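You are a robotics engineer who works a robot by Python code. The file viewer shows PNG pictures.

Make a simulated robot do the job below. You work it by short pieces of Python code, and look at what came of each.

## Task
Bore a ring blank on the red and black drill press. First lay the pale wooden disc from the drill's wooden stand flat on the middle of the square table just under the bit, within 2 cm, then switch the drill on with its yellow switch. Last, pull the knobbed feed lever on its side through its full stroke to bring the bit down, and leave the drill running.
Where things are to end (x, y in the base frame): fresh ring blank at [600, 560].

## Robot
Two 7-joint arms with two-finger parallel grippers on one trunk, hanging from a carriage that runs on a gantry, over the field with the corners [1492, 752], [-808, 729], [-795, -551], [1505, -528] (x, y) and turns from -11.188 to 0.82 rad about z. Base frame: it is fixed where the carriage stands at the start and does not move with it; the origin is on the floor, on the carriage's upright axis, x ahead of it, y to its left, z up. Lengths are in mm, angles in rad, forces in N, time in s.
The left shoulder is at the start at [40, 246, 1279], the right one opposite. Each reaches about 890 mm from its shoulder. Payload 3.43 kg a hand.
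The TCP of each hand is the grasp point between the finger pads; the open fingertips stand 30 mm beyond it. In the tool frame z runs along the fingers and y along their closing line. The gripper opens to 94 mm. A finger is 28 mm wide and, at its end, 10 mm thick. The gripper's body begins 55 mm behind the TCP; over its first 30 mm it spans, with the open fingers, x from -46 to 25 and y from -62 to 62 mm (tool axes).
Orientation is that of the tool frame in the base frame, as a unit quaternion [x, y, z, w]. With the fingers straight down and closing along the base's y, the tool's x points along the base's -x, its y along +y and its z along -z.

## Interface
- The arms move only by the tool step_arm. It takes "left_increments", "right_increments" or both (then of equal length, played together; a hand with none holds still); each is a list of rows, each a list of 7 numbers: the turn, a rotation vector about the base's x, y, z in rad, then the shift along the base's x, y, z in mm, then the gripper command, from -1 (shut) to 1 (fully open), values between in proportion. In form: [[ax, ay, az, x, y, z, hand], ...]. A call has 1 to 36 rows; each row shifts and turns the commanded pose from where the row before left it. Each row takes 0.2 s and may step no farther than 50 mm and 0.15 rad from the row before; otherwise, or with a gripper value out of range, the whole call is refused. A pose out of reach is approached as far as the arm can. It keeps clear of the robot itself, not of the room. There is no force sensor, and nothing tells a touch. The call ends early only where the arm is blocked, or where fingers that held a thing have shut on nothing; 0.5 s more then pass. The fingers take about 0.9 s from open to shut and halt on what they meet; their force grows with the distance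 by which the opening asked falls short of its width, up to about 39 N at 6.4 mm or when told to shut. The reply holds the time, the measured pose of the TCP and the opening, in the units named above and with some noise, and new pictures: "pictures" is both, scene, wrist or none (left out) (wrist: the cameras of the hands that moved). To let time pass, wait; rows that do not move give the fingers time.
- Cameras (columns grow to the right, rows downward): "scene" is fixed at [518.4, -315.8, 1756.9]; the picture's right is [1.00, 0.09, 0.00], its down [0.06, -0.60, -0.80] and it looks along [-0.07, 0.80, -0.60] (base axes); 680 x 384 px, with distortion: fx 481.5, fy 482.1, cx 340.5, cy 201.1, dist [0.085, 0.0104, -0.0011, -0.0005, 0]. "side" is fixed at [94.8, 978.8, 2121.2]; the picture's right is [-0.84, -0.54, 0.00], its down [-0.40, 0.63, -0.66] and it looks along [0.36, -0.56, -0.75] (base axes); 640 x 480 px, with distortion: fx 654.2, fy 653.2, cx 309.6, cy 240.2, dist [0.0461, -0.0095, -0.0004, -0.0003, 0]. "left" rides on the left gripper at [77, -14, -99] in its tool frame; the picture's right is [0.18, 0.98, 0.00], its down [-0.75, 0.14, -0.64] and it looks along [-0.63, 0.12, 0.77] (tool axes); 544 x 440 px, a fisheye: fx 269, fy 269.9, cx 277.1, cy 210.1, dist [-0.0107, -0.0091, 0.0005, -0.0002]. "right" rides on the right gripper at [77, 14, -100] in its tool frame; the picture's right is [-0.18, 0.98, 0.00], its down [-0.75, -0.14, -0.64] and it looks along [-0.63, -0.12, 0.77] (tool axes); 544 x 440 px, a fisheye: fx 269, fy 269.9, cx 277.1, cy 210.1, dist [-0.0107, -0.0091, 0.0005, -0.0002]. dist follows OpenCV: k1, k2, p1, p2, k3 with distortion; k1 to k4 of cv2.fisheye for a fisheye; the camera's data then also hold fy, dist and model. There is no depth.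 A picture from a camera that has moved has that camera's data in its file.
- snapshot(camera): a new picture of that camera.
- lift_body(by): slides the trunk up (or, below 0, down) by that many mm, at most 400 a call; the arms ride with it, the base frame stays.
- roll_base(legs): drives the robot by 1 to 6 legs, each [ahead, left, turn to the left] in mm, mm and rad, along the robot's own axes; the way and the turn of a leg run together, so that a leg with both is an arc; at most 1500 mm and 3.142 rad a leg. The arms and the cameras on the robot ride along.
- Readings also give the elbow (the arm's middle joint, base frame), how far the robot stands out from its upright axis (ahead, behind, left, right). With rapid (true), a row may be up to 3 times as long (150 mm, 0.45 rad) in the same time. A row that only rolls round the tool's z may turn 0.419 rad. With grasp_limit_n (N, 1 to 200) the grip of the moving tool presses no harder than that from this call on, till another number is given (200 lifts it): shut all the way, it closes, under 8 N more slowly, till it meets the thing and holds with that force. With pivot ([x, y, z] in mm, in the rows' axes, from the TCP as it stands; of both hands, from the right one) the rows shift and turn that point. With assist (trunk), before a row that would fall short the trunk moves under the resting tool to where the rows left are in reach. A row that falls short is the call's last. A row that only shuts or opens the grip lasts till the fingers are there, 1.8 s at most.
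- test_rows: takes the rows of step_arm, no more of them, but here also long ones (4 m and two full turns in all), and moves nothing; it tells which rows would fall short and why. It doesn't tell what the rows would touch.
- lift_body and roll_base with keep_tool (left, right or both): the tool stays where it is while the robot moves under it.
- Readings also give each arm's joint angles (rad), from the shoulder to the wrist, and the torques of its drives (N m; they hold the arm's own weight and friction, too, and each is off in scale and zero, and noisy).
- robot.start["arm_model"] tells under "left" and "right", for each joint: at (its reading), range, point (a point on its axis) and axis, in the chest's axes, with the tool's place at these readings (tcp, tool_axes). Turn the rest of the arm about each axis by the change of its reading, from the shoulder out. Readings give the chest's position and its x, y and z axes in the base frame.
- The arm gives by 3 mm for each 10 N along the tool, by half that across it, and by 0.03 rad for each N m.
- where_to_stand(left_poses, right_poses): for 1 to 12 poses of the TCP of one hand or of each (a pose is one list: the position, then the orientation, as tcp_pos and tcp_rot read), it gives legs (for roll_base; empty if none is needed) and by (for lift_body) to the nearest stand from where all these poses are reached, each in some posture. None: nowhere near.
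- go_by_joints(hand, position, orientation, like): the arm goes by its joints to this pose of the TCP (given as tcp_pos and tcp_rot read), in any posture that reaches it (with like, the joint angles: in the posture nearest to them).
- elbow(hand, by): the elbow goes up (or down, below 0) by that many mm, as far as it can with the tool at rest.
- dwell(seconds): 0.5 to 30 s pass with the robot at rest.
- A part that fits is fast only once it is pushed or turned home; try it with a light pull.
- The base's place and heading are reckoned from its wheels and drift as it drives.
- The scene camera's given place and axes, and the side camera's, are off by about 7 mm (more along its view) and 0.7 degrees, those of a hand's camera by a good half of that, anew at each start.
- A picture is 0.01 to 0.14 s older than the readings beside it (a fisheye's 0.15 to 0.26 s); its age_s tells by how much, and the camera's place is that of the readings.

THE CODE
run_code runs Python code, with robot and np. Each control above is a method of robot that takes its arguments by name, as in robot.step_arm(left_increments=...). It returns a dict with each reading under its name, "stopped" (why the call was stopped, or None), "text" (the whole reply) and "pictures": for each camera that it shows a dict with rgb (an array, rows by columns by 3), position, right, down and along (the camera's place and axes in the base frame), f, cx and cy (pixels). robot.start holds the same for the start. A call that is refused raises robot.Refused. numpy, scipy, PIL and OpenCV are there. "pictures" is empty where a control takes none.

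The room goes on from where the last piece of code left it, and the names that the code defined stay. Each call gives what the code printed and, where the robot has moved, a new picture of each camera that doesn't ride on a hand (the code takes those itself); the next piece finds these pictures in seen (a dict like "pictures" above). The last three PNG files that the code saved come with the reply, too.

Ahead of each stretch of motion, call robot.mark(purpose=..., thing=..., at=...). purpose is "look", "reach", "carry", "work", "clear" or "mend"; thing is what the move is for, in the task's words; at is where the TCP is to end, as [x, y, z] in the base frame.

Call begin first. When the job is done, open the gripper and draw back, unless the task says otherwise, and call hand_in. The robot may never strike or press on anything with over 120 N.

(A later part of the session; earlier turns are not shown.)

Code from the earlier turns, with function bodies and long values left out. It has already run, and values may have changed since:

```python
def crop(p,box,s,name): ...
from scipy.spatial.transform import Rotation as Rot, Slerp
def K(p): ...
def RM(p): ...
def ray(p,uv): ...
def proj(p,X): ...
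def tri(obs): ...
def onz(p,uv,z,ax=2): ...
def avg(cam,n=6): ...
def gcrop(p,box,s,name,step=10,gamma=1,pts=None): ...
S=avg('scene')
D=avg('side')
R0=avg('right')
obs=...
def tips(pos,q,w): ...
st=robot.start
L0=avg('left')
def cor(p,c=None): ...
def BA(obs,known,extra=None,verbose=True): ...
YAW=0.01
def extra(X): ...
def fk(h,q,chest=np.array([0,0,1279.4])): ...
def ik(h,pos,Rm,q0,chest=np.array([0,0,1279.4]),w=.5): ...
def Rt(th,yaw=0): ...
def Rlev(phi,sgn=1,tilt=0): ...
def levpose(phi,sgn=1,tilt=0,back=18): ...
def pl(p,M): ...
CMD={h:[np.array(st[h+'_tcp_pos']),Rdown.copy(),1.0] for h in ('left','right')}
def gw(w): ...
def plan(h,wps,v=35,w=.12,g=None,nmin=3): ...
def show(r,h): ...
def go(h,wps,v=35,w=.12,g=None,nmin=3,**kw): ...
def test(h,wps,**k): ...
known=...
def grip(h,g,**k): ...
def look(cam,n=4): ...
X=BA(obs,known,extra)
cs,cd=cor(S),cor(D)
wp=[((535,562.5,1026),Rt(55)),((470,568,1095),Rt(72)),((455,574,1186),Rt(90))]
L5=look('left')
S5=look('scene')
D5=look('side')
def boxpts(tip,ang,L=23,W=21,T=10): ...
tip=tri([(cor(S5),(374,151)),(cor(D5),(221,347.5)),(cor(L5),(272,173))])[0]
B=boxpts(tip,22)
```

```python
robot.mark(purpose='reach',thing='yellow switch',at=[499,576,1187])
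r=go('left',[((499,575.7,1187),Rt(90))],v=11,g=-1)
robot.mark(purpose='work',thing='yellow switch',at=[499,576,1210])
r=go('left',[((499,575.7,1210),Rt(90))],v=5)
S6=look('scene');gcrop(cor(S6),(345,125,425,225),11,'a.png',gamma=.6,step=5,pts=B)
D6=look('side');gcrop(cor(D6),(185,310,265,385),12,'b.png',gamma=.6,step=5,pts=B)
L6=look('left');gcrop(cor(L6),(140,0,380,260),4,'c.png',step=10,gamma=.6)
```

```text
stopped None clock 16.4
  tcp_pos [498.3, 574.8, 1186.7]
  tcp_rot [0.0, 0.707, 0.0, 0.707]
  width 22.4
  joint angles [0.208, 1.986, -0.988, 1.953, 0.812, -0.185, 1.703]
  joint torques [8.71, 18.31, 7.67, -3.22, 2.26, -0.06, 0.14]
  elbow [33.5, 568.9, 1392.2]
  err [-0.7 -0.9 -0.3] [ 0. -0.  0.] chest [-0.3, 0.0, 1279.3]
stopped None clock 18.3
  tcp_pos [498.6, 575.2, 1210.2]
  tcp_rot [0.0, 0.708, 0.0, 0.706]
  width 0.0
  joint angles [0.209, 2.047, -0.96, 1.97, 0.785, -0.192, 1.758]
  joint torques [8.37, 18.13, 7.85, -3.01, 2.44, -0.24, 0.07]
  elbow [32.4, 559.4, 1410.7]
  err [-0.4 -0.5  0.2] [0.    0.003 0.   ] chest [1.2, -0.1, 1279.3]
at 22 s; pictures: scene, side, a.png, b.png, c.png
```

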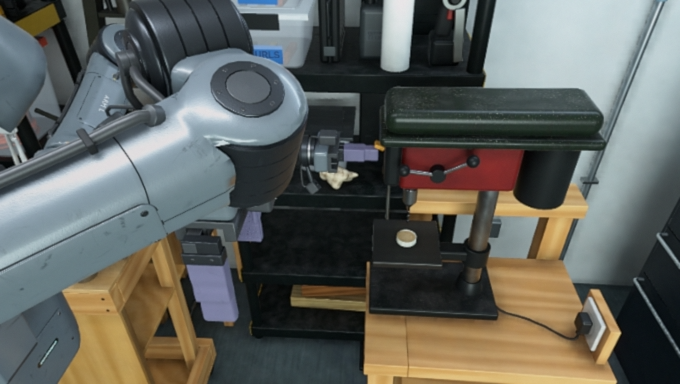

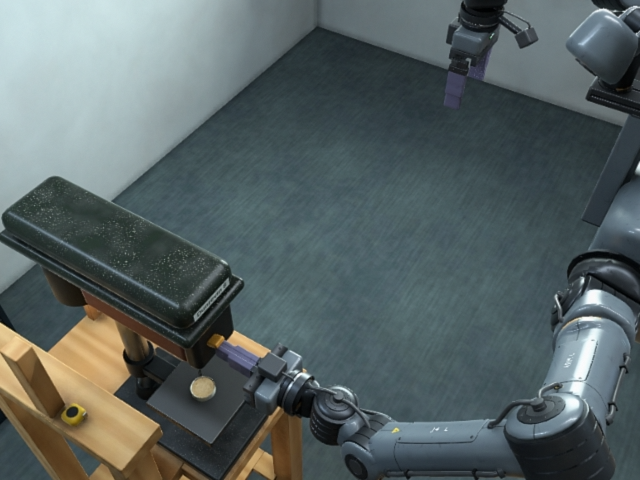

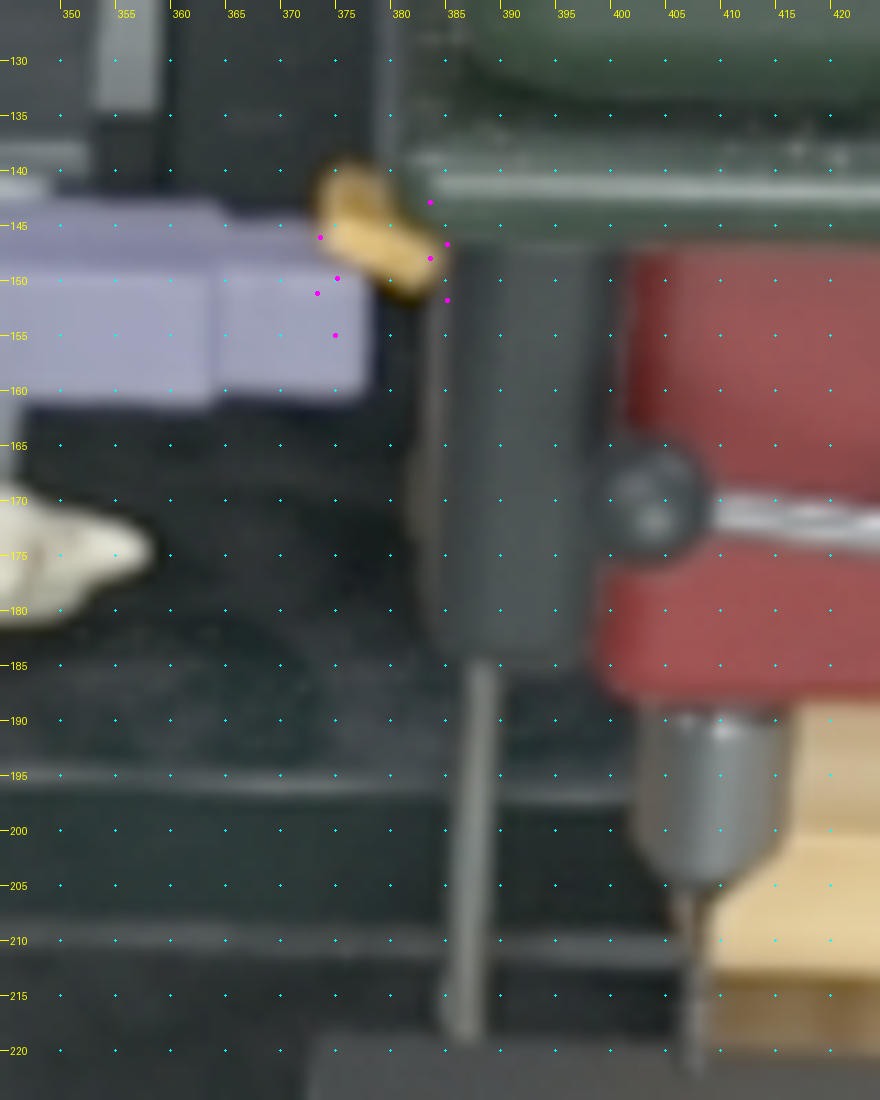

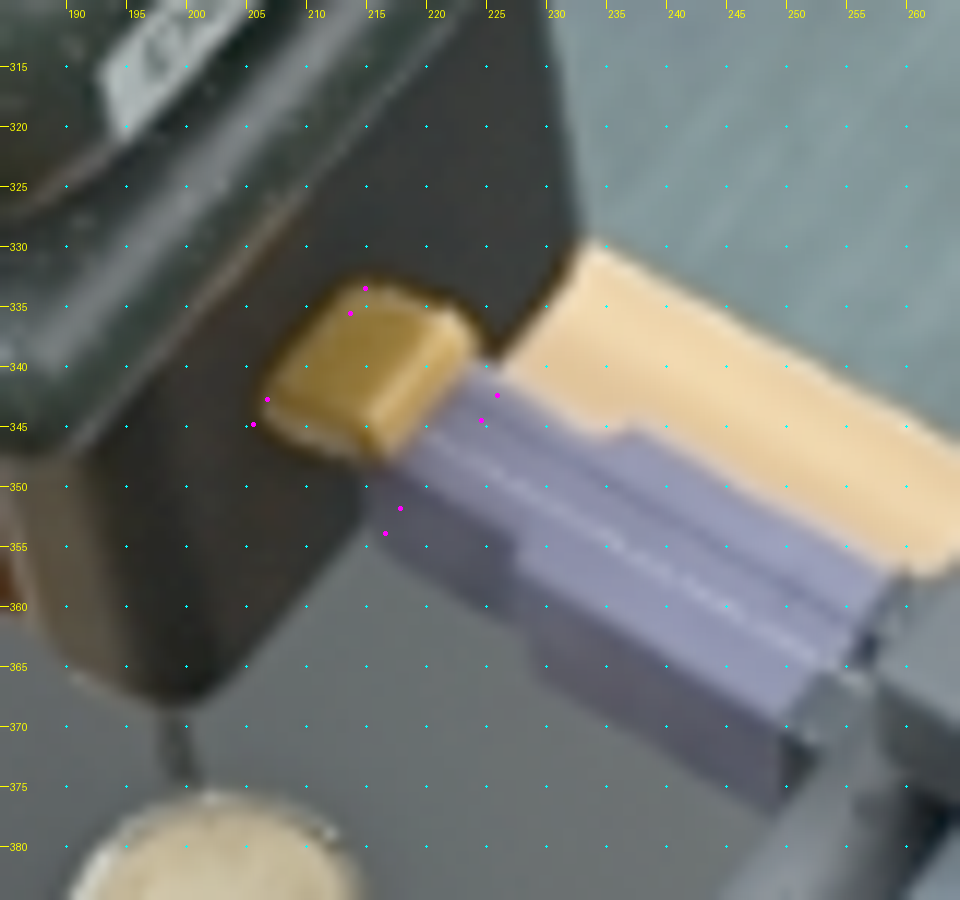

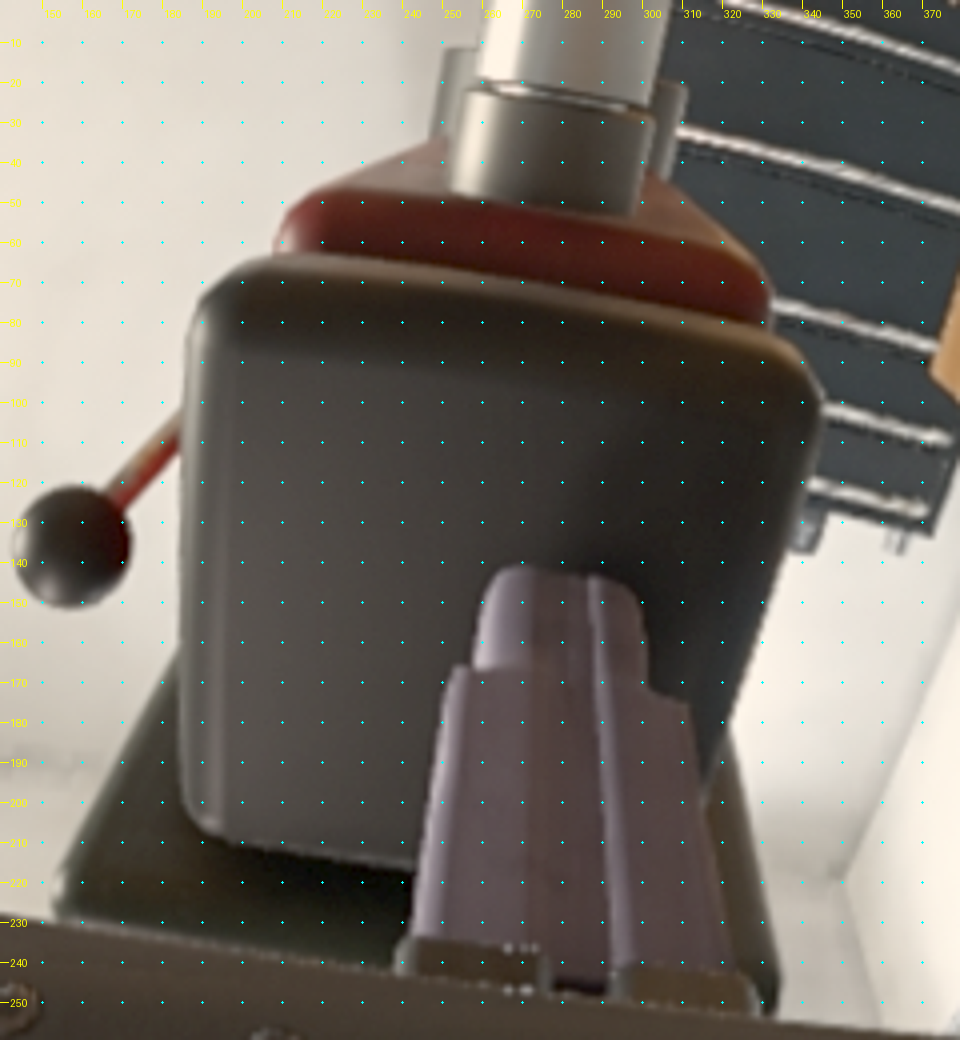

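```python
obs['k1']+=[(L5,(175.2,140.7)),(L6,(157.2,136))]
X=BA(obs,known,extra)
cs=cor(S);cl=cor(L0);cr=cor(R0)
print('knob dia',25/269*np.linalg.norm(X['k1']-cor(L5)['position']),30/269*np.linalg.norm(X['k1']-cor(L6)['position']))
print('shelf feet',onz(cs,(256,335),0),onz(cs,(362,338),0),'rod foot',onz(cl,(368,128),0),onz(cr,(432,56),0))
print('bench',onz(cs,(214,352),0),onz(cs,(228,325),0))
def ikb(h,p,M,q0,b,w=.5):
    Rz=Rot.from_euler('z',b[2]).as_matrix();o=np.array([b[0],b[1],0])
    q,e=ik(h,Rz.T@(p-o),Rz.T@M,q0,w=w);return q,e,[Rz@a+o for a in fk(h,q)[2]]
for b in [(225,225,0),(200,50,.5),(250,0,.6),(200,0,.7),(300,0,.75)]:
    print(b);q=np.array([.8,.6,.3,1.5,0,0,.9])
    for phi in (165,225,285,345):
        q,e,pts=ikb('right',*levpose(phi),q,b);print('  ',phi,q.round(2),round(e,1),pts[3].round())
```

```text
scene [-0.006  0.01   0.018 -0.075  4.418 -2.281]
side [-0.001  0.001 -0.002  0.721  1.021 -1.234]
left [-0.002 -0.004 -0.001  0.558  3.157 -5.216]
right [-0.009  0.005 -0.002  1.041 -0.521  1.817]
tab_nn [525.8 483.  971.3] [(0.1, -0.0), (0.3, -0.6), (0.5, -0.2), (0.1, 0.0)]
tab_np [525.5 639.6 971.5] [(-0.1, 0.6), (-0.0, 0.6), (0.1, -0.3), (-0.2, 0.2)]
tab_pp [682.1 640.9 971.6] [(-1.0, 0.2), (-0.3, 0.3), (0.1, 0.4), (-0.3, -0.1)]
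tab_pn [683.6 483.9 971.6] [(-0.1, 0.1), (-0.3, -0.1), (0.1, 0.0)]
bit [ 604.9  562.4 1029.3] [(0.2, 0.4), (-0.0, -0.5), (-0.2, -1.0), (0.2, 0.2)]
disc [594.9 391.3 815.2] [(-0.1, -0.4), (0.1, -0.8), (0.4, 0.2), (0.0, -0.2)]
k1 [ 580.4  480.4 1227.8] [(0.2, -0.0), (-0.2, -0.4), (-0.5, -1.3), (0.5, 1.1)]
k2 [ 709.   480.6 1253.7] [(-0.0, 0.1), (0.1, 0.1)]
hub [ 648.3  490.5 1210.8] [(0.0, -0.1), (-0.1, -0.0)]
stand [514.9 333.7 799.6] [(0.0, -0.4), (-0.0, 0.7), (0.1, 0.7), (-0.1, 0.5), (-0.1, -0.2)]
sw [ 530.5  574.  1220.2] [(0.7, -0.2), (0.4, 0.2)]
base [525.6 471.4 821.4] [(0.8, 1.5), (0.3, -1.6), (-0.5, 0.6), (0.6, 0.1)]
seam [613.8 334.5 801.6] [(-0.3, -0.1), (0.1, -0.2), (-0.1, 0.3), (0.4, 0.1)]
knob dia 25.352520270927183 25.053986046900246
shelf feet [ 34.563 993.827  -0.   ] [ 500.079 1007.189    0.   ] rod foot [577.951 915.94    0.   ] [576.109 931.77    0.   ]
bench [-123.835  898.972    0.   ] [-102.164 1040.055    0.   ]
(225, 225, 0)
   165 [ 0.62 -0.09 -0.69  1.96 -0.95 -0.33  2.76] 0.0 [ 479.   29. 1020.]
   225 [ 0.65  0.1  -0.89  1.88 -0.68 -0.15  1.63] 0.0 [ 487.  -29. 1021.]
   285 [ 0.89  0.18 -1.08  1.66 -0.48  0.1   0.67] 0.0 [ 537.  -54. 1077.]
   345 [ 1.18  0.21 -1.27  1.54 -0.31  0.23 -0.14] 0.0 [ 581.  -61. 1160.]
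(200, 50, 0.5)
   165 [ 0.52 -0.27 -0.37  1.79 -0.8  -0.64  2.34] 0.0 [ 468.   31. 1013.]
   225 [ 0.56  0.02 -0.62  1.73 -0.55 -0.38  1.38] 0.0 [ 525.  -39. 1006.]
   285 [ 0.79  0.22 -0.84  1.56 -0.39 -0.13  0.54] 0.0 [ 601.  -71. 1059.]
   345 [ 1.09  0.34 -1.06  1.47 -0.28 -0.01 -0.22] 0.0 [ 656.  -81. 1140.]
(250, 0, 0.6)
   165 [ 0.43 -0.37 -0.41  1.79 -0.61 -0.74  2.12] 0.0 [ 475.   19. 1009.]
   225 [ 0.53 -0.04 -0.66  1.74 -0.39 -0.48  1.28] 0.0 [ 561.  -46. 1000.]
   285 [ 0.77  0.2  -0.87  1.61 -0.27 -0.25  0.51] 0.0 [ 652.  -78. 1051.]
   345 [ 1.07  0.34 -1.09  1.54 -0.2  -0.16 -0.22] 0.0 [ 715.  -86. 1134.]
(200, 0, 0.7)
   165 [ 0.5  -0.27 -0.24  1.8  -0.73 -0.71  2.22] 0.0 [ 466.   30. 1009.]
   225 [ 0.52  0.04 -0.49  1.75 -0.49 -0.44  1.31] 0.0 [537. -39. 999.]
   285 [ 0.72  0.3  -0.7   1.6  -0.36 -0.21  0.5 ] 0.0 [ 620.  -72. 1047.]
   345 [ 1.    0.45 -0.92  1.52 -0.29 -0.1  -0.27] 0.0 [ 681.  -81. 1124.]
(300, 0, 0.75)
   165 [ 0.3  -0.35 -0.45  1.98 -0.42 -0.84  1.99] 0.0 [497.  23. 988.]
   225 [ 0.4   0.02 -0.66  1.93 -0.24 -0.6   1.18] 0.0 [601. -38. 976.]
   285 [ 0.62  0.3  -0.81  1.84 -0.18 -0.42  0.45] 0.0 [ 704.  -68. 1023.]
   345 [ 0.91  0.48 -0.97  1.8  -0.18 -0.37 -0.28] 0.0 [ 776.  -74. 1102.]
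at 22 s; pictures: none, as the robot has not moved
```

```python
RY=Rot.from_euler('z',YAW).as_matrix()
HUB=np.array([648.4,480.4,1210.8]);RAD=70.1;PH0=166.0
def levpose(phi,back=20,sgn=-1):
    r=RY@np.array([np.cos(np.radians(phi)),0,np.sin(np.radians(phi))]);M=RY@Rlev(phi,sgn);return HUB+RAD*r-M[:,2]*back,M
def tob(b,p,M):
    Rz=Rot.from_euler('z',b[2]).as_matrix();return Rz.T@(p-np.array([b[0],b[1],0])),Rz.T@M
for b in [(235,73,.6),(250,0,.6),(200,50,.6),(200,30,.7),(260,66,.5)]:
    wp=[tob(b,*levpose(PH0,85)),tob(b,*levpose(PH0))]+[tob(b,*levpose(f)) for f in np.arange(PH0+30,PH0+181,30)]
    p0,M0,_=CMD['right'];rows=[]
    for p,M in wp:
        rows.append(list(Rot.from_matrix(M@M0.T).as_rotvec())+list(p-p0)+[0]);p0,M0=p,M
    print(b,np.round(rows[0],2),robot.test_rows(right_increments=np.array(rows).tolist())['text'])
    _,P,Q=plan('right',wp,w=.25,v=80);q=np.array(st['right_joint angles'])
    for i in range(len(P)):
        q,e=ik('right',P[i],Q[i].as_matrix(),q)
        if i%4==0:print('   ',q.round(2),round(e,1))
```

```text
(235, 73, 0.6) [  -0.32   -1.86    1.73   75.92   68.83 -219.94    0.  ] right hand would fall short: row 1, 2, 3, 4, 5, 6, 7, 8 (row 1: joint 5, 6 at its end (1 is at the shoulder); short by 242.0 mm and 2.566 rad; another posture of the arm reaches the last pose; with assist the robot looks for a place from which the rows are in reach)
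    [ 2.64  0.05 -2.29  1.21  1.44  1.98 -0.94] 2.2
    [ 2.66 -0.11 -2.43  1.17  1.44  1.98 -1.27] 77.6
    [ 2.58 -0.32 -2.54  0.99  1.44  1.98 -1.62] 175.4
    [ 2.28 -0.37 -2.54  0.58  1.44  1.98 -2.21] 257.9
    [ 1.91 -0.37 -2.54  0.06  1.44  1.73 -2.97] 289.4
    [ 1.91 -0.37 -2.54  0.06  1.44  1.59 -2.97] 299.7
    [ 1.95 -0.37 -2.54  0.17  1.44  1.83 -2.97] 377.4
    [ 2.07 -0.37 -2.54  0.44  1.44  1.98 -2.97] 448.6
    [ 2.2  -0.37 -2.54  0.65  1.44  1.98 -2.97] 520.9
    [ 2.34 -0.37 -2.54  0.88  1.44  1.98 -2.97] 592.7
    [ 2.5  -0.37 -2.54  1.1   1.44  1.98 -2.97] 656.9
(250, 0, 0.6) [  -0.32   -1.86    1.73  104.76  137.55 -219.94    0.  ] right hand would fall short: row 1, 2, 3, 4 (row 1: joint 5, 6 at its end (1 is at the shoulder); short by 280.0 mm and 2.566 rad; another posture of the arm reaches the last pose; with assist the robot looks for a place from which the rows are in reach)
    [ 2.64  0.05 -2.29  1.21  1.44  1.98 -0.94] 2.2
    [ 2.66 -0.12 -2.43  1.16  1.44  1.98 -1.26] 76.9
    [ 2.56 -0.35 -2.54  0.93  1.44  1.98 -1.61] 170.4
    [ 2.16 -0.37 -2.54  0.39  1.44  1.93 -2.34] 245.4
    [ 1.9  -0.37 -2.54  0.06  1.44  1.64 -2.97] 269.5
    [ 1.89 -0.37 -2.54  0.06  1.44  1.49 -2.97] 296.3
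    [ 1.92 -0.37 -2.54  0.11  1.44  1.7  -2.97] 379.9
    [ 2.04 -0.37 -2.5   0.4   1.44  1.98 -2.97] 455.1
    [ 2.13 -0.37 -2.54  0.54  1.44  1.98 -2.97] 527.4
    [ 2.26 -0.37 -2.54  0.74  1.44  1.98 -2.97] 600.3
    [ 2.41 -0.37 -2.54  0.96  1.44  1.98 -2.97] 667.0
(200, 50, 0.6) [  -0.32   -1.86    1.73  117.79   68.05 -219.94    0.  ] right hand would fall short: row 1, 2, 3, 4 (row 1: joint 5, 6 at its end (1 is at the shoulder); short by 258.0 mm and 2.566 rad; another posture of the arm reaches the last pose; with assist the robot looks for a place from which the rows are in reach)
    [ 2.64  0.05 -2.29  1.21  1.44  1.98 -0.94] 2.2
    [ 2.66 -0.11 -2.43  1.16  1.44  1.98 -1.27] 77.3
    [ 2.55 -0.31 -2.54  0.96  1.44  1.98 -1.64] 173.8
    [ 1.95 -0.37 -2.54  0.06  1.44  1.96 -2.53] 249.4
    [ 1.9  -0.36 -2.54  0.06  1.44  1.74 -2.97] 276.0
    [ 1.91 -0.37 -2.54  0.06  1.44  1.63 -2.97] 293.5
    [ 1.89 -0.37 -2.54  0.06  1.44  1.83 -2.97] 371.6
    [ 1.99 -0.37 -2.54  0.3   1.44  1.98 -2.97] 448.8
    [ 2.11 -0.37 -2.54  0.51  1.44  1.98 -2.97] 526.6
    [ 2.27 -0.37 -2.54  0.76  1.44  1.98 -2.97] 603.0
    [ 2.44 -0.37 -2.54  1.01  1.44  1.98 -2.97] 670.3
(200, 30, 0.7) [  -0.41   -1.81    1.66  135.05   32.16 -219.94    0.  ] right hand would fall short: row 1, 2, 3, 4, 5, 6, 7, 8 (row 1: joint 5, 6 at its end (1 is at the shoulder); short by 260.0 mm and 2.478 rad; another posture of the arm reaches the last pose; with assist the robot looks for a place from which the rows are in reach)
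    [ 2.64  0.05 -2.29  1.21  1.44  1.98 -0.94] 2.2
    [ 2.66 -0.12 -2.44  1.17  1.44  1.98 -1.26] 74.2
    [ 2.56 -0.3  -2.54  0.99  1.44  1.98 -1.61] 168.3
    [ 1.96 -0.37 -2.54  0.06  1.44  1.98 -2.46] 246.4
    [ 1.9  -0.31 -2.54  0.06  1.44  1.79 -2.97] 275.7
    [ 1.91 -0.35 -2.54  0.06  1.44  1.72 -2.97] 290.2
    [ 1.89 -0.37 -2.54  0.06  1.44  1.95 -2.97] 354.1
    [ 1.9  -0.37 -2.54  0.15  1.44  1.98 -2.97] 428.5
    [ 2.05 -0.37 -2.54  0.41  1.44  1.98 -2.97] 506.8
    [ 2.23 -0.37 -2.54  0.72  1.44  1.98 -2.97] 583.1
    [ 2.41 -0.37 -2.54  1.    1.44  1.98 -2.97] 649.7
(260, 66, 0.5) [  -0.24   -1.91    1.79   48.01  133.27 -219.94    0.  ] right hand would fall short: row 1, 2, 3, 4 (row 1: joint 5, 6 at its end (1 is at the shoulder); short by 261.0 mm and 2.618 rad; another posture of the arm reaches the last pose; with assist the robot looks for a place from which the rows are in reach)
    [ 2.64  0.05 -2.29  1.21  1.44  1.98 -0.94] 2.2
    [ 2.66 -0.1  -2.41  1.17  1.44  1.98 -1.25] 75.1
    [ 2.61 -0.32 -2.54  1.    1.44  1.93 -1.62] 168.2
    [ 2.37 -0.37 -2.54  0.69  1.44  1.9  -2.15] 247.0
    [ 1.89 -0.37 -2.54  0.06  1.44  1.61 -2.97] 280.8
    [ 1.89 -0.37 -2.54  0.06  1.44  1.44 -2.97] 310.4
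    [ 1.99 -0.37 -2.54  0.21  1.44  1.57 -2.97] 366.8
    [ 2.13 -0.37 -2.33  0.55  1.44  1.98 -2.97] 437.2
    [ 2.21 -0.37 -2.43  0.68  1.44  1.98 -2.97] 507.0
    [ 2.3  -0.37 -2.51  0.79  1.44  1.98 -2.97] 574.8
    [ 2.42 -0.37 -2.54  0.95  1.44  1.98 -2.97] 638.3
    [ 1.98  0.18 -2.47  1.64  0.72 -0.32 -2.53] 0.0
at 28 s; pictures: scene, side
```

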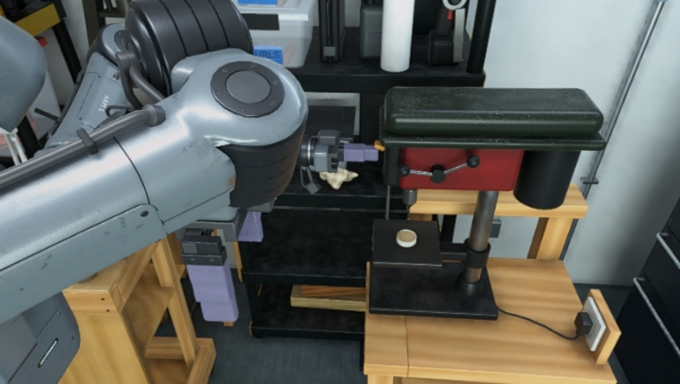

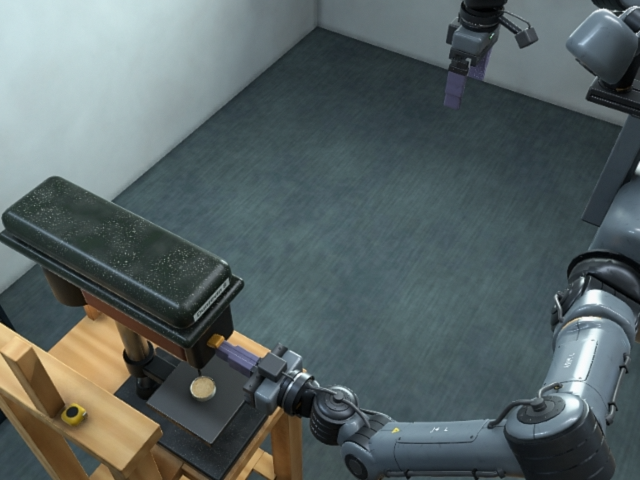

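```python
q0=np.array(st['right_joint angles'])
def frb(b,p,M):
    Rz=Rot.from_euler('z',b[2]).as_matrix();return Rz@p+np.array([b[0],b[1],0]),Rz@M
def rowsof(wp,p0,M0,g=0):
    rows=[]
    for p,M in wp:
        rows.append(list(Rot.from_matrix(M@M0.T).as_rotvec())+list(p-p0)+[g]);p0,M0=p,M
    return np.array(rows).tolist()
for b in [(190,60,.6),(150,50,.6),(150,55,.7)]:
  for sgn,qs in ((-1,[1.6,.1,-1.6,1.8,0,-.8,.2]),(1,[1.6,.1,-1.6,1.8,0,-.8,2.8])):
    q1,e,_=ikb('right',*levpose(PH0,80,sgn),np.array(qs),b);print(b,sgn,q1.round(2),e)
    wp=[fk('right',q0+(q1-q0)*t)[:2] for t in np.linspace(0,1,9)[1:]]
    print([frb(b,*w)[0].round().tolist() for w in wp])
    wp+=[tob(b,*levpose(f,20,sgn)) for f in np.arange(PH0,PH0+181,30)]
    print(robot.test_rows(right_increments=rowsof(wp,*CMD['right'][:2]))['text'])
    q=q1
    for w in wp[8::2]:
        q,e=ik('right',*w,q);print('   ',q.round(2),round(e,1))
```

```text
(190, 60, 0.6) -1 [ 1.5   0.72 -1.68  2.11  0.16 -0.4   0.11] 0.0012155027833383395
[[464.0, 291.0, 1417.0], [429.0, 307.0, 1414.0], [419.0, 334.0, 1421.0], [433.0, 367.0, 1420.0], [465.0, 398.0, 1401.0], [506.0, 418.0, 1359.0], [546.0, 420.0, 1298.0], [581.0, 400.0, 1228.0]]
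every row is in reach
    [ 1.5   0.55 -1.66  1.93  0.14 -0.39  0.14] 0.0
    [ 1.58  0.5  -1.98  1.83  0.43 -0.33 -0.91] 0.0
    [ 1.72  0.43 -2.26  1.64  0.61 -0.21 -1.75] 0.0
    [ 1.95  0.33 -2.51  1.53  0.72 -0.19 -2.51] 0.0
(190, 60, 0.6) 1 [ 0.87  0.58 -0.91  2.1  -0.32 -0.41  2.97] 0.0063657078235001465
[[440.0, 301.0, 1410.0], [391.0, 321.0, 1415.0], [377.0, 350.0, 1435.0], [396.0, 383.0, 1444.0], [435.0, 414.0, 1428.0], [484.0, 433.0, 1382.0], [534.0, 430.0, 1312.0], [581.0, 400.0, 1228.0]]
every row is in reach
    [ 0.94  0.41 -0.97  1.92 -0.29 -0.41  2.91] 0.0
    [ 1.02  0.52 -1.26  1.84 -0.02 -0.27  1.87] 0.0
    [ 1.21  0.57 -1.5   1.67  0.12 -0.09  0.98] 0.0
    [ 1.49  0.59 -1.72  1.58  0.19 -0.01  0.17] 0.0
(150, 50, 0.6) -1 [ 1.51  0.72 -1.67  2.    0.14 -0.29  0.14] 0.0012719585032437272
[[428.0, 282.0, 1420.0], [398.0, 299.0, 1417.0], [392.0, 327.0, 1424.0], [410.0, 360.0, 1424.0], [447.0, 392.0, 1405.0], [493.0, 414.0, 1363.0], [540.0, 418.0, 1301.0], [581.0, 400.0, 1228.0]]
every row is in reach
    [ 1.51  0.55 -1.66  1.81  0.13 -0.28  0.16] 0.0
    [ 1.58  0.49 -1.98  1.71  0.41 -0.23 -0.85] 0.0
    [ 1.71  0.4  -2.27  1.49  0.61 -0.12 -1.67] 0.0
    [ 1.91  0.3  -2.54  1.36  0.75 -0.11 -2.41] 0.0
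(150, 50, 0.6) 1 [ 0.9   0.57 -0.88  1.99 -0.35 -0.31  2.97] 0.005170020455919756
[[404.0, 292.0, 1414.0], [358.0, 314.0, 1421.0], [348.0, 344.0, 1442.0], [371.0, 379.0, 1452.0], [417.0, 411.0, 1436.0], [473.0, 431.0, 1390.0], [529.0, 429.0, 1317.0], [581.0, 400.0, 1228.0]]
every row is in reach
    [ 0.97  0.41 -0.94  1.81 -0.33 -0.31  2.91] 0.0
    [ 1.05  0.51 -1.24  1.73 -0.05 -0.17  1.9 ] 0.0
    [ 1.25  0.54 -1.51  1.53  0.11  0.02  1.02] 0.0
    [ 1.52  0.54 -1.76  1.42  0.22  0.1   0.23] 0.0
(150, 55, 0.7) -1 [ 1.51  0.88 -1.68  2.1   0.15 -0.33  0.12] 0.0013493612175910902
[[407.0, 309.0, 1421.0], [380.0, 320.0, 1421.0], [377.0, 343.0, 1430.0], [399.0, 374.0, 1430.0], [439.0, 404.0, 1411.0], [488.0, 423.0, 1367.0], [537.0, 423.0, 1303.0], [581.0, 400.0, 1228.0]]
every row is in reach
    [ 1.51  0.7  -1.66  1.92  0.14 -0.33  0.15] 0.0
    [ 1.56  0.66 -1.95  1.83  0.4  -0.27 -0.91] 0.0
    [ 1.69  0.6  -2.22  1.62  0.57 -0.14 -1.78] 0.0
    [ 1.92  0.51 -2.47  1.51  0.67 -0.1  -2.56] 0.0
(150, 55, 0.7) 1 [ 0.77  0.67 -0.74  2.09 -0.38 -0.35  2.97] 0.006971505747717545
[[376.0, 319.0, 1414.0], [330.0, 332.0, 1426.0], [324.0, 356.0, 1452.0], [353.0, 389.0, 1464.0], [404.0, 420.0, 1448.0], [464.0, 438.0, 1398.0], [526.0, 434.0, 1321.0], [581.0, 400.0, 1228.0]]
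every row is in reach
    [ 0.86  0.51 -0.81  1.92 -0.36 -0.37  2.9 ] 0.0
    [ 0.91  0.62 -1.08  1.84 -0.1  -0.22  1.84] 0.0
    [ 1.1   0.69 -1.31  1.65  0.03 -0.03  0.93] 0.0
    [ 1.36  0.72 -1.52  1.56  0.08  0.06  0.09] 0.0
at 31 s; pictures: scene, side
```

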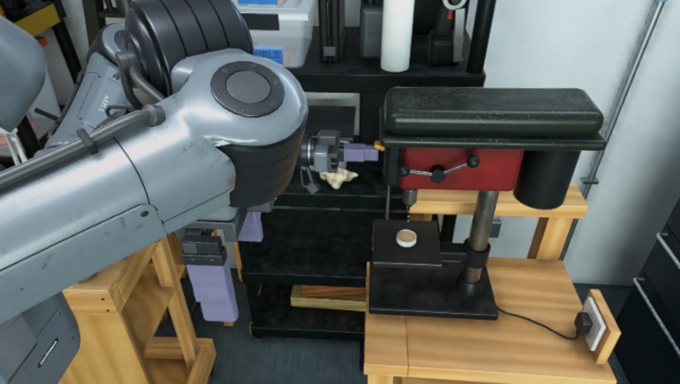

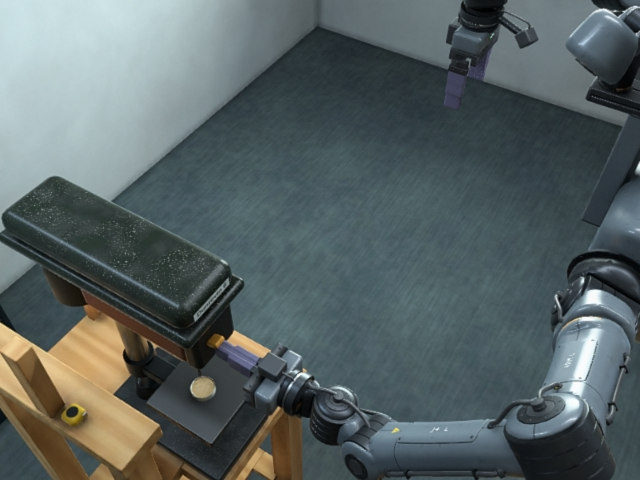

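```python
b=(200,60,.45)
q1,e,_=ikb('right',*levpose(PH0,80),np.array([1.4,.5,-1.5,1.8,0,-.8,.2]),b);print(q1,e)
wp=[fk('right',q0+(q1-q0)*t)[:2] for t in np.linspace(0,1,9)[1:]]
print([frb(b,*w)[0].round().tolist() for w in wp])
wp+=[tob(b,*levpose(f)) for f in np.arange(PH0,PH0+181,30)]
t=robot.test_rows(right_increments=rowsof(wp,*CMD['right'][:2]))['text'];print(t)
wl=[((455,570,1200),Rt(88,-2)),((385,510,1090),Rt(58,-18))]
t2=test('left',wl)['text']
if 'every row' in t and 'every row' in t2:
    robot.mark(purpose='clear',thing='yellow switch',at=[385,510,1090])
    r=go('left',wl,v=32,g=1)
    robot.mark(purpose='reach',thing='knobbed feed lever',at=[580,460,1228])
    rb=robot.roll_base(legs=[[210,14,.45]]);print(rb['text'])
    L7=look('left',3);gcrop(cor(L7),(140,90,380,260),4,'c.png',step=10,gamma=.6,pts=list(X.values()))
```

```text
[ 1.392  0.523 -1.541  2.001  0.049 -0.341  0.069] 0.0009070620721192584
[[499.0, 255.0, 1413.0], [460.0, 283.0, 1407.0], [445.0, 317.0, 1412.0], [455.0, 353.0, 1411.0], [482.0, 386.0, 1392.0], [517.0, 409.0, 1353.0], [552.0, 414.0, 1295.0], [581.0, 400.0, 1228.0]]
every row is in reach
9 every row is in reach
stopped None clock 36.0
  tcp_pos [386.3, 509.7, 1090.4]
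  tcp_rot [0.136, 0.864, -0.072, 0.479]
  width 94.0
  joint angles [0.009, 2.311, -1.112, 2.171, 0.677, 0.143, 1.696]
  joint torques [5.89, 16.23, 4.14, -3.12, 1.81, -0.13, 0.13]
  elbow [53.4, 513.7, 1487.4]
  err [ 1.3 -0.3  0.4] [ 0.006 -0.001  0.005] chest [1.2, -0.1, 1279.4]
clock: 38.1
left_tcp_pos: [325.6, 686.0, 1089.8]
left_tcp_rot: [-0.059, 0.873, 0.034, 0.482]
left_width: 94.0
left_joint angles: [0.01, 2.311, -1.114, 2.171, 0.679, 0.143, 1.696]
left_joint torques: [6.27, 16.39, 4.19, -3.34, 1.86, -0.12, 0.08]
left_elbow: [24.4, 543.2, 1486.3]
right_tcp_pos: [553.1, 231.2, 1447.4]
right_tcp_rot: [-0.222, 0.975, 0.0, 0.0]
right_width: 94.1
right_joint angles: [2.615, 0.059, -2.25, 1.208, 1.459, 2.012, -0.888]
right_joint torques: [17.68, 3.4, 4.26, -6.76, 0.01, -0.01, 0.03]
right_elbow: [511.1, -59.0, 1565.7]
trunk travel left (down, up): [-512.0, 269.0]
robot x, y, heading: [198.6, 58.2, 0.445]
stands out: [498.0, 94.0, 623.0, 323.0]
chest position: [199.8, 59.0, 1278.2]
chest axes: [[0.9016, 0.4326, 0.0], [-0.4326, 0.9016, 0.0002], [0.0001, -0.0002, 1.0]]
at 39 s; pictures: scene, side, c.png
```

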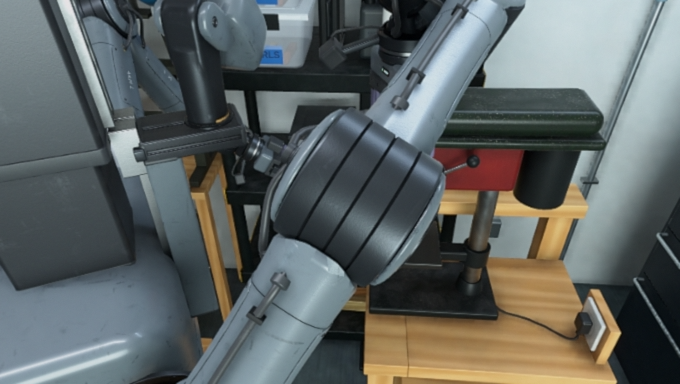

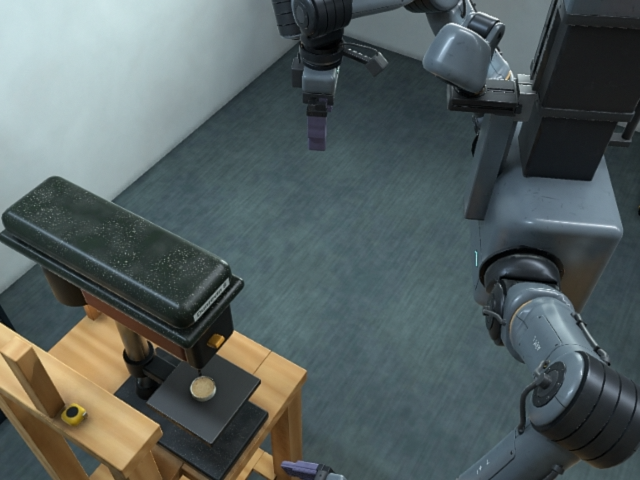

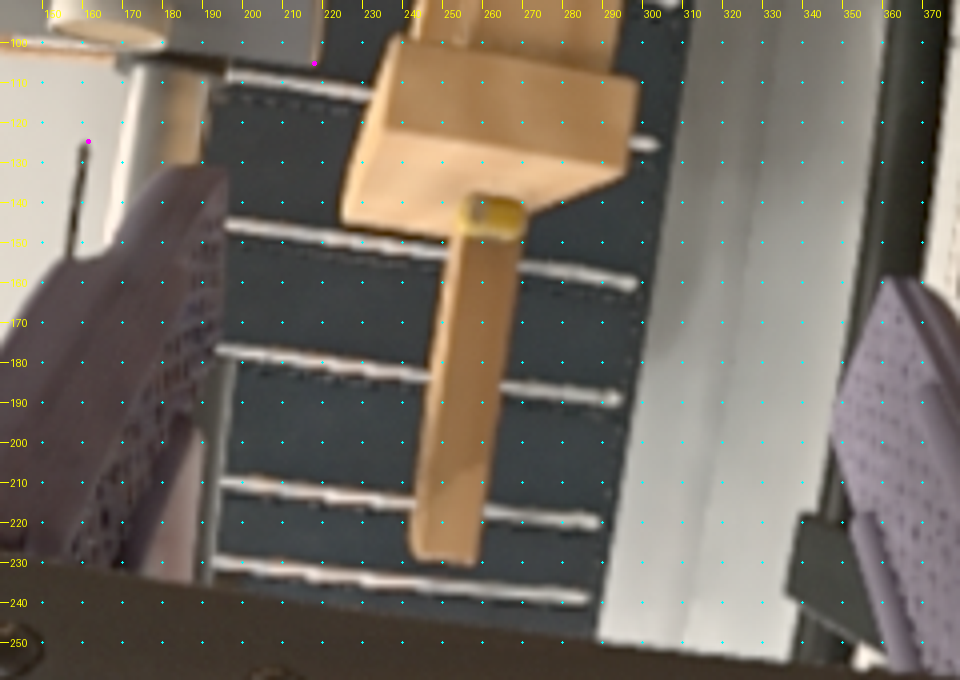

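```python
for h in ('left','right'):
    CMD[h]=[np.array(rb[h+'_tcp_pos']),Rot.from_quat(rb[h+'_tcp_rot']).as_matrix(),1.0]
b=(199.8,59,.4474)
q1,e,_=ikb('right',*levpose(PH0,80),np.array([1.4,.5,-1.5,1.8,0,-.8,.2]),b)
ts=np.linspace(0,1,9)[1:]
wj=[frb(b,*fk('right',q0+(q1-q0)*t)[:2]) for t in ts];wj[-1]=levpose(PH0,80)
pa,pb=CMD['right'][0],wj[-1][0]
for k in (1,.6):
    ws=[((1-k)*w[0]+k*(pa+(pb-pa)*t),w[1]) for w,t in zip(wj,ts)]
    print(k,robot.test_rows(right_increments=rowsof(ws+[levpose(f) for f in np.arange(PH0,PH0+181,30)],*CMD['right'][:2]))['text'],len(plan('right',ws,w=.14)[0]))
    q=q0
    for w in ws:
        q,e,pts=ikb('right',*w,q,b);print('  ',w[0].round(),w[1][:,2].round(2),q.round(2),round(e,1),pts[3].round())
```

```text
1 every row is in reach 29
   [ 557.  252. 1420.] [-0.46  0.02 -0.89] [ 2.33  0.17 -2.05  1.18  1.09  1.91 -0.92] 0.0 [ 585.  -62. 1503.]
   [ 560.  273. 1392.] [-0.79  0.09 -0.61] [ 2.08  0.25 -1.89  1.21  0.88  1.74 -0.8 ] 0.0 [ 635.  -67. 1435.]
   [ 564.  294. 1365.] [-0.93  0.24 -0.27] [ 1.89  0.33 -1.83  1.31  0.79  1.48 -0.65] 0.0 [ 663.  -83. 1376.]
   [ 567.  315. 1338.] [-0.9   0.43  0.03] [ 1.77  0.42 -1.84  1.46  0.71  1.15 -0.51] 0.0 [ 676. -108. 1334.]
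   [ 571.  337. 1310.] [-0.74  0.64  0.2 ] [ 1.69  0.5  -1.86  1.64  0.63  0.79 -0.37] 0.0 [ 681. -133. 1306.]
   [ 574.  358. 1283.] [-0.51  0.83  0.24] [ 1.64  0.55 -1.86  1.8   0.53  0.42 -0.23] 0.0 [ 682. -149. 1290.]
   [ 578.  379. 1255.] [-0.25  0.95  0.16] [ 1.62  0.55 -1.85  1.93  0.42  0.03 -0.05] 0.0 [ 683. -150. 1285.]
   [ 581.  400. 1228.] [-0.01  1.    0.  ] [ 1.63  0.5  -1.81  1.99  0.23 -0.35  0.2 ] 0.0 [ 682. -132. 1289.]
0.6 every row is in reach 29
   [ 534.  253. 1417.] [-0.46  0.02 -0.89] [ 2.38  0.16 -2.08  1.24  1.16  1.84 -0.85] 0.0 [ 575.  -62. 1513.]
   [ 520.  277. 1398.] [-0.79  0.09 -0.61] [ 2.16  0.23 -1.96  1.3   1.    1.62 -0.7 ] 0.0 [ 622.  -65. 1456.]
   [ 516.  303. 1384.] [-0.93  0.24 -0.27] [ 2.    0.29 -1.93  1.39  0.92  1.33 -0.55] 0.0 [ 649.  -76. 1409.]
   [ 522.  330. 1367.] [-0.9   0.43  0.03] [ 1.9   0.36 -1.94  1.52  0.83  1.   -0.42] 0.0 [ 665.  -92. 1374.]
   [ 535.  356. 1343.] [-0.74  0.64  0.2 ] [ 1.82  0.42 -1.95  1.66  0.73  0.66 -0.28] 0.0 [ 674. -109. 1347.]
   [ 551.  378. 1311.] [-0.51  0.83  0.24] [ 1.77  0.46 -1.96  1.8   0.63  0.31 -0.14] 0.0 [ 678. -122. 1330.]
   [ 567.  393. 1271.] [-0.25  0.95  0.16] [ 1.74  0.48 -1.96  1.91  0.5  -0.03  0.04] 0.0 [ 680. -128. 1320.]
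   [ 581.  400. 1228.] [-0.01  1.    0.  ] [ 1.73  0.47 -1.94  1.99  0.32 -0.36  0.26] 0.0 [ 680. -124. 1319.]
at 42 s; pictures: scene, side
```

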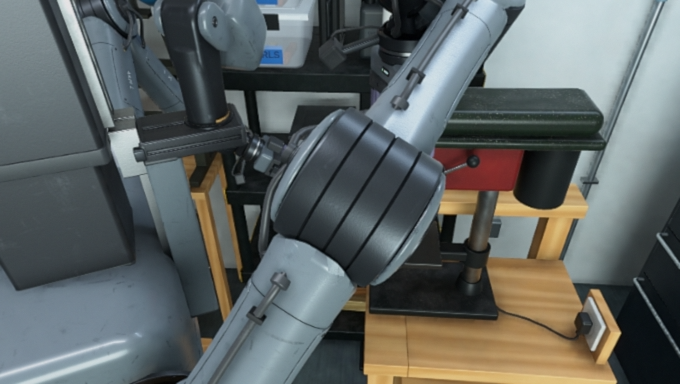

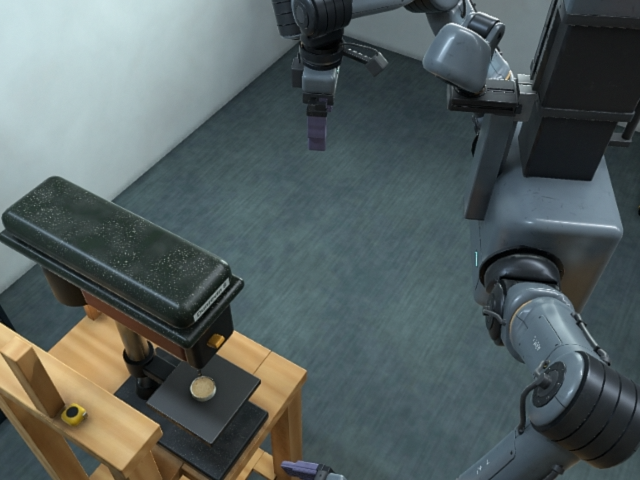

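```python
ws=[(pa+(pb-pa)*t,w[1]) for w,t in zip(wj,ts)]
robot.mark(purpose='reach',thing='knobbed feed lever',at=[580,460,1228])
r=go('right',ws,w=.14,g=gw(56))
R1=look('right',4);gcrop(cor(R1),(170,10,390,260),5,'a.png',step=10,gamma=.6,pts=list(X.values())+tips(r['right_tcp_pos'],r['right_tcp_rot'],56))
S7=look('scene',3);gcrop(cor(S7),(340,130,500,280),7,'b.png',gamma=.6,pts=tips(r['right_tcp_pos'],r['right_tcp_rot'],56))
D7=look('side',3);gcrop(cor(D7),(200,200,340,310),7,'c.png',gamma=.6,pts=tips(r['right_tcp_pos'],r['right_tcp_rot'],56))
```

```text
stopped None clock 48.2
  tcp_pos [580.9, 400.9, 1227.6]
  tcp_rot [-0.701, 0.084, 0.089, 0.703]
  width 56.0
  joint angles [1.517, 0.513, -1.684, 1.998, 0.148, -0.349, 0.136]
  joint torques [21.5, 0.0, 13.32, 1.17, 2.89, 0.05, 0.03]
  elbow [682.1, -136.2, 1256.2]
  err [-0.286  1.176 -0.159] [ 0.004  0.001 -0.003] chest [200.3, 59.2, 1277.8]
at 52 s; pictures: scene, side, a.png, b.png, c.png
```

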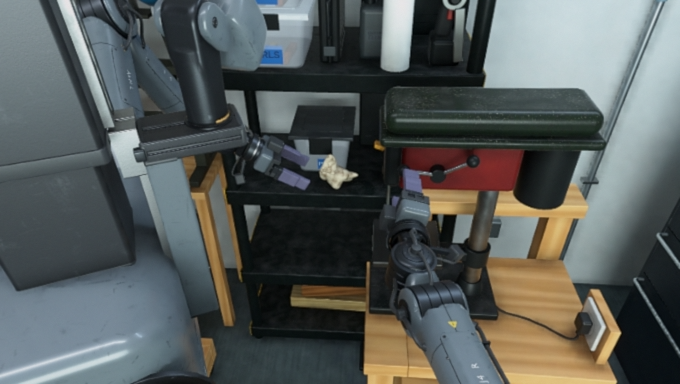

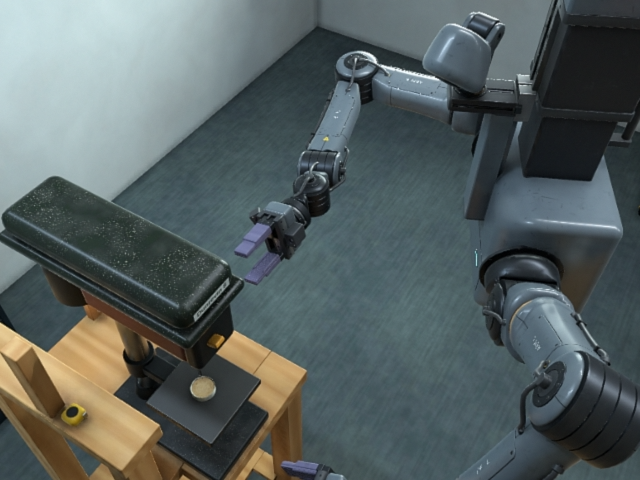

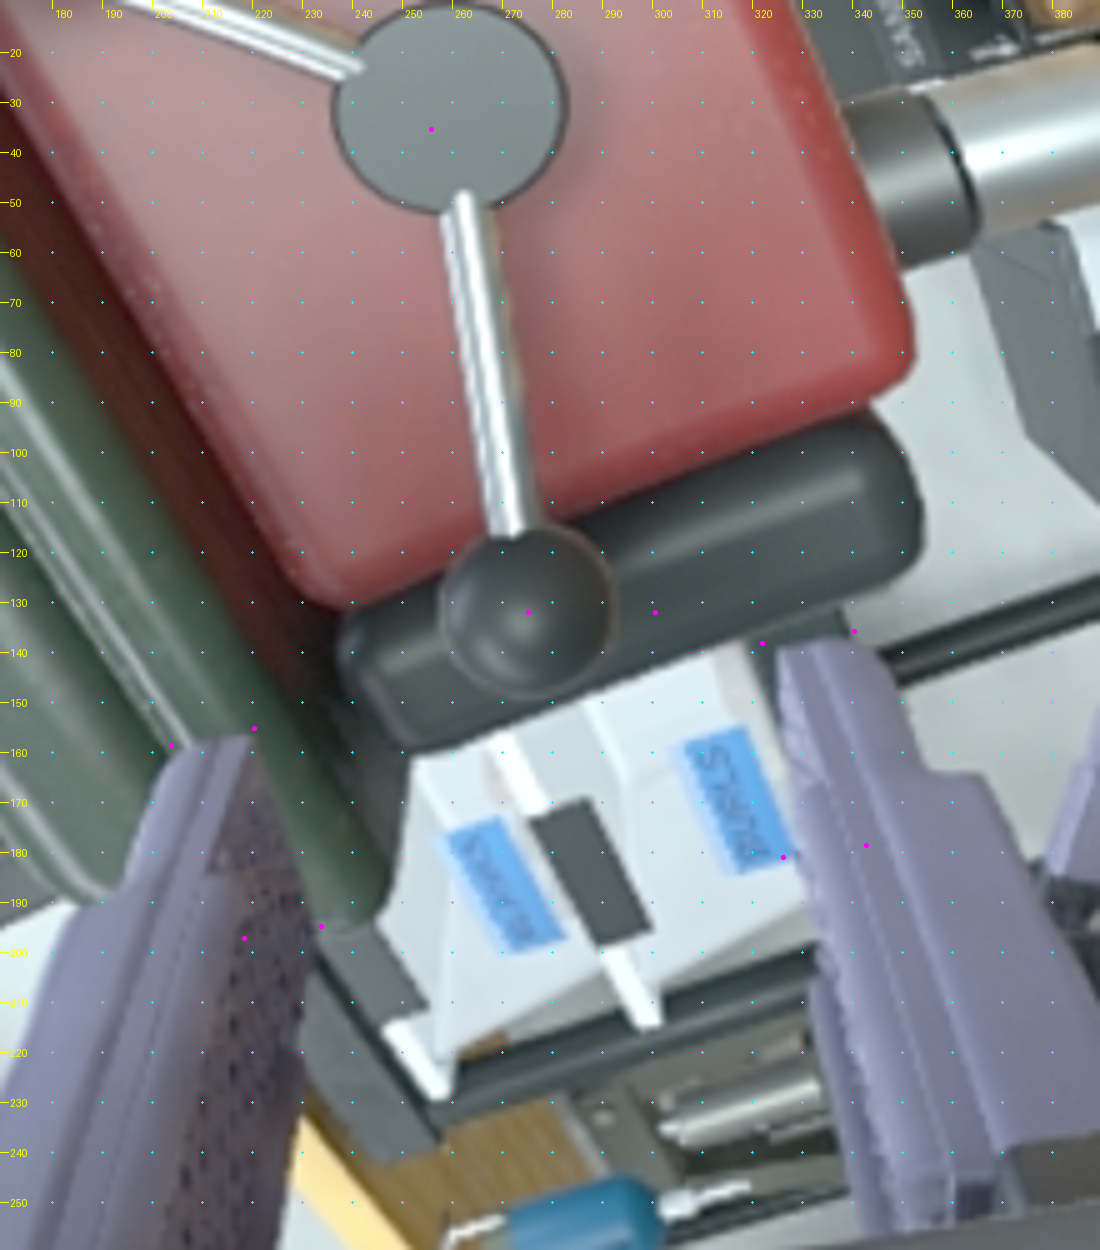

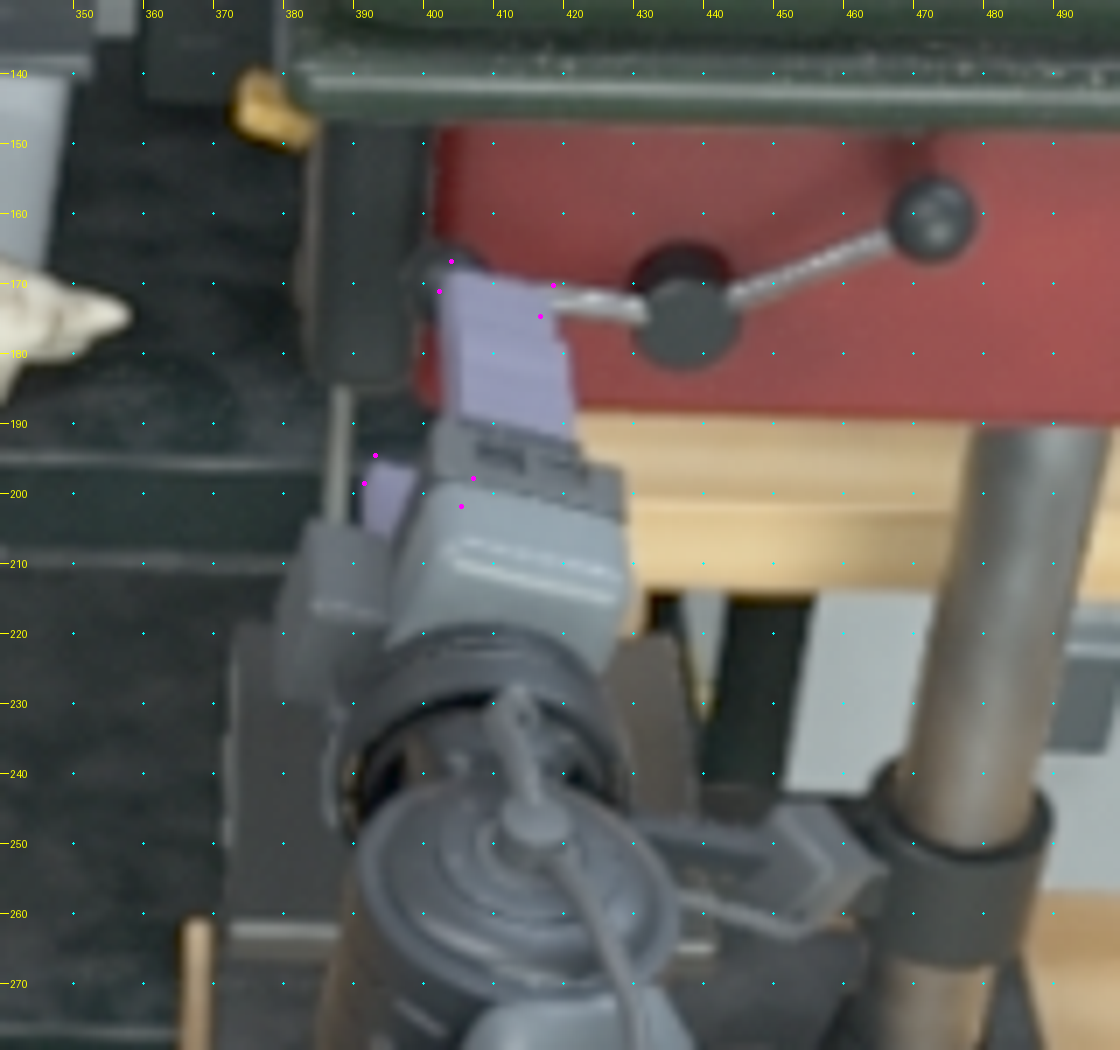

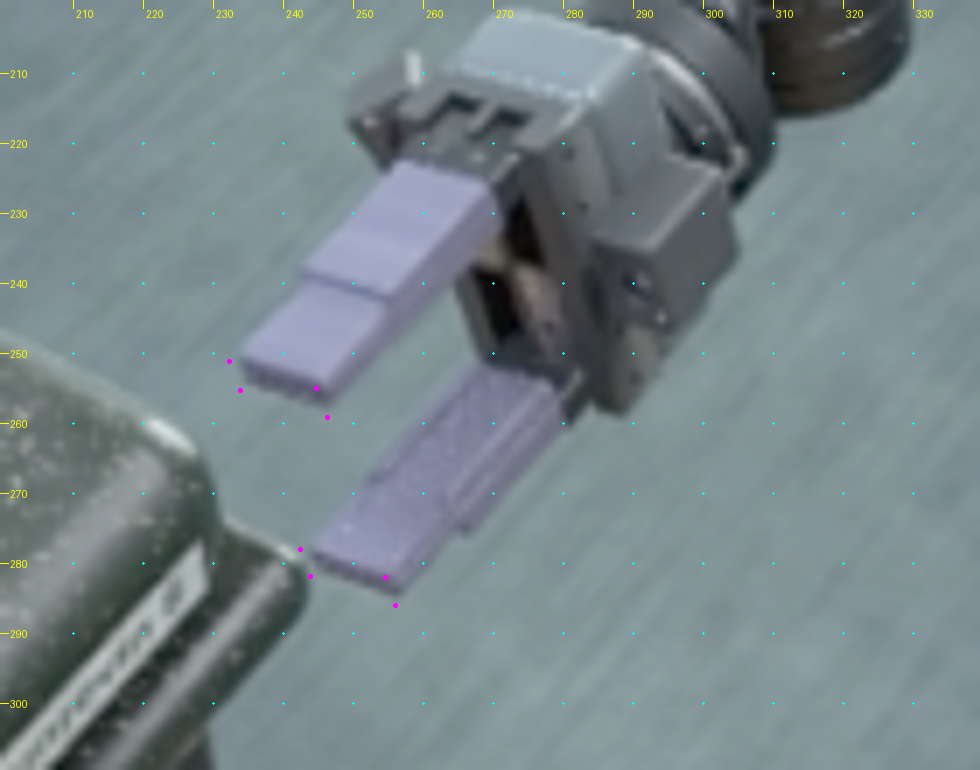

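```python
c=cor(R1)
print(c['position'])
kk=onz(c,(275.3,131.7),482,1);hh=onz(c,(259.5,31),492,1);print(kk,hh,np.hypot(*(kk-hh)[[0,2]]),np.degrees(np.arctan2(kk[2]-hh[2],kk[0]-hh[0])))
d1=ray(c,(257.3,131.7))[1];d2=ray(c,(293.3,131.7))[1];print('dia',np.arccos(d1@d2)*np.linalg.norm(kk-c['position']))
print(tri([(c,(259.5,31)),(cor(S),(437.3,175.7))]),tri([(c,(275.3,131.7)),(cor(S),(403.5,170.3))]))
print(np.hypot(*(X['k2']-hh)[[0,2]]))
```

```text
[ 653.48   302.495 1193.878]
[ 579.892  482.    1227.955] [ 650.012  492.    1207.444] 73.05805211463854 163.69497254727162
dia 26.016772063284822
(array([ 649.488,  495.353, 1207.573]), [array([0.4, 0.5]), array([ 0.2, -0.1])]) (array([ 580.127,  480.835, 1227.622]), [array([0.3, 0.2]), array([ 0.1, -0.1])])
74.9908546839554
at 52 s; pictures: none, as the robot has not moved
```

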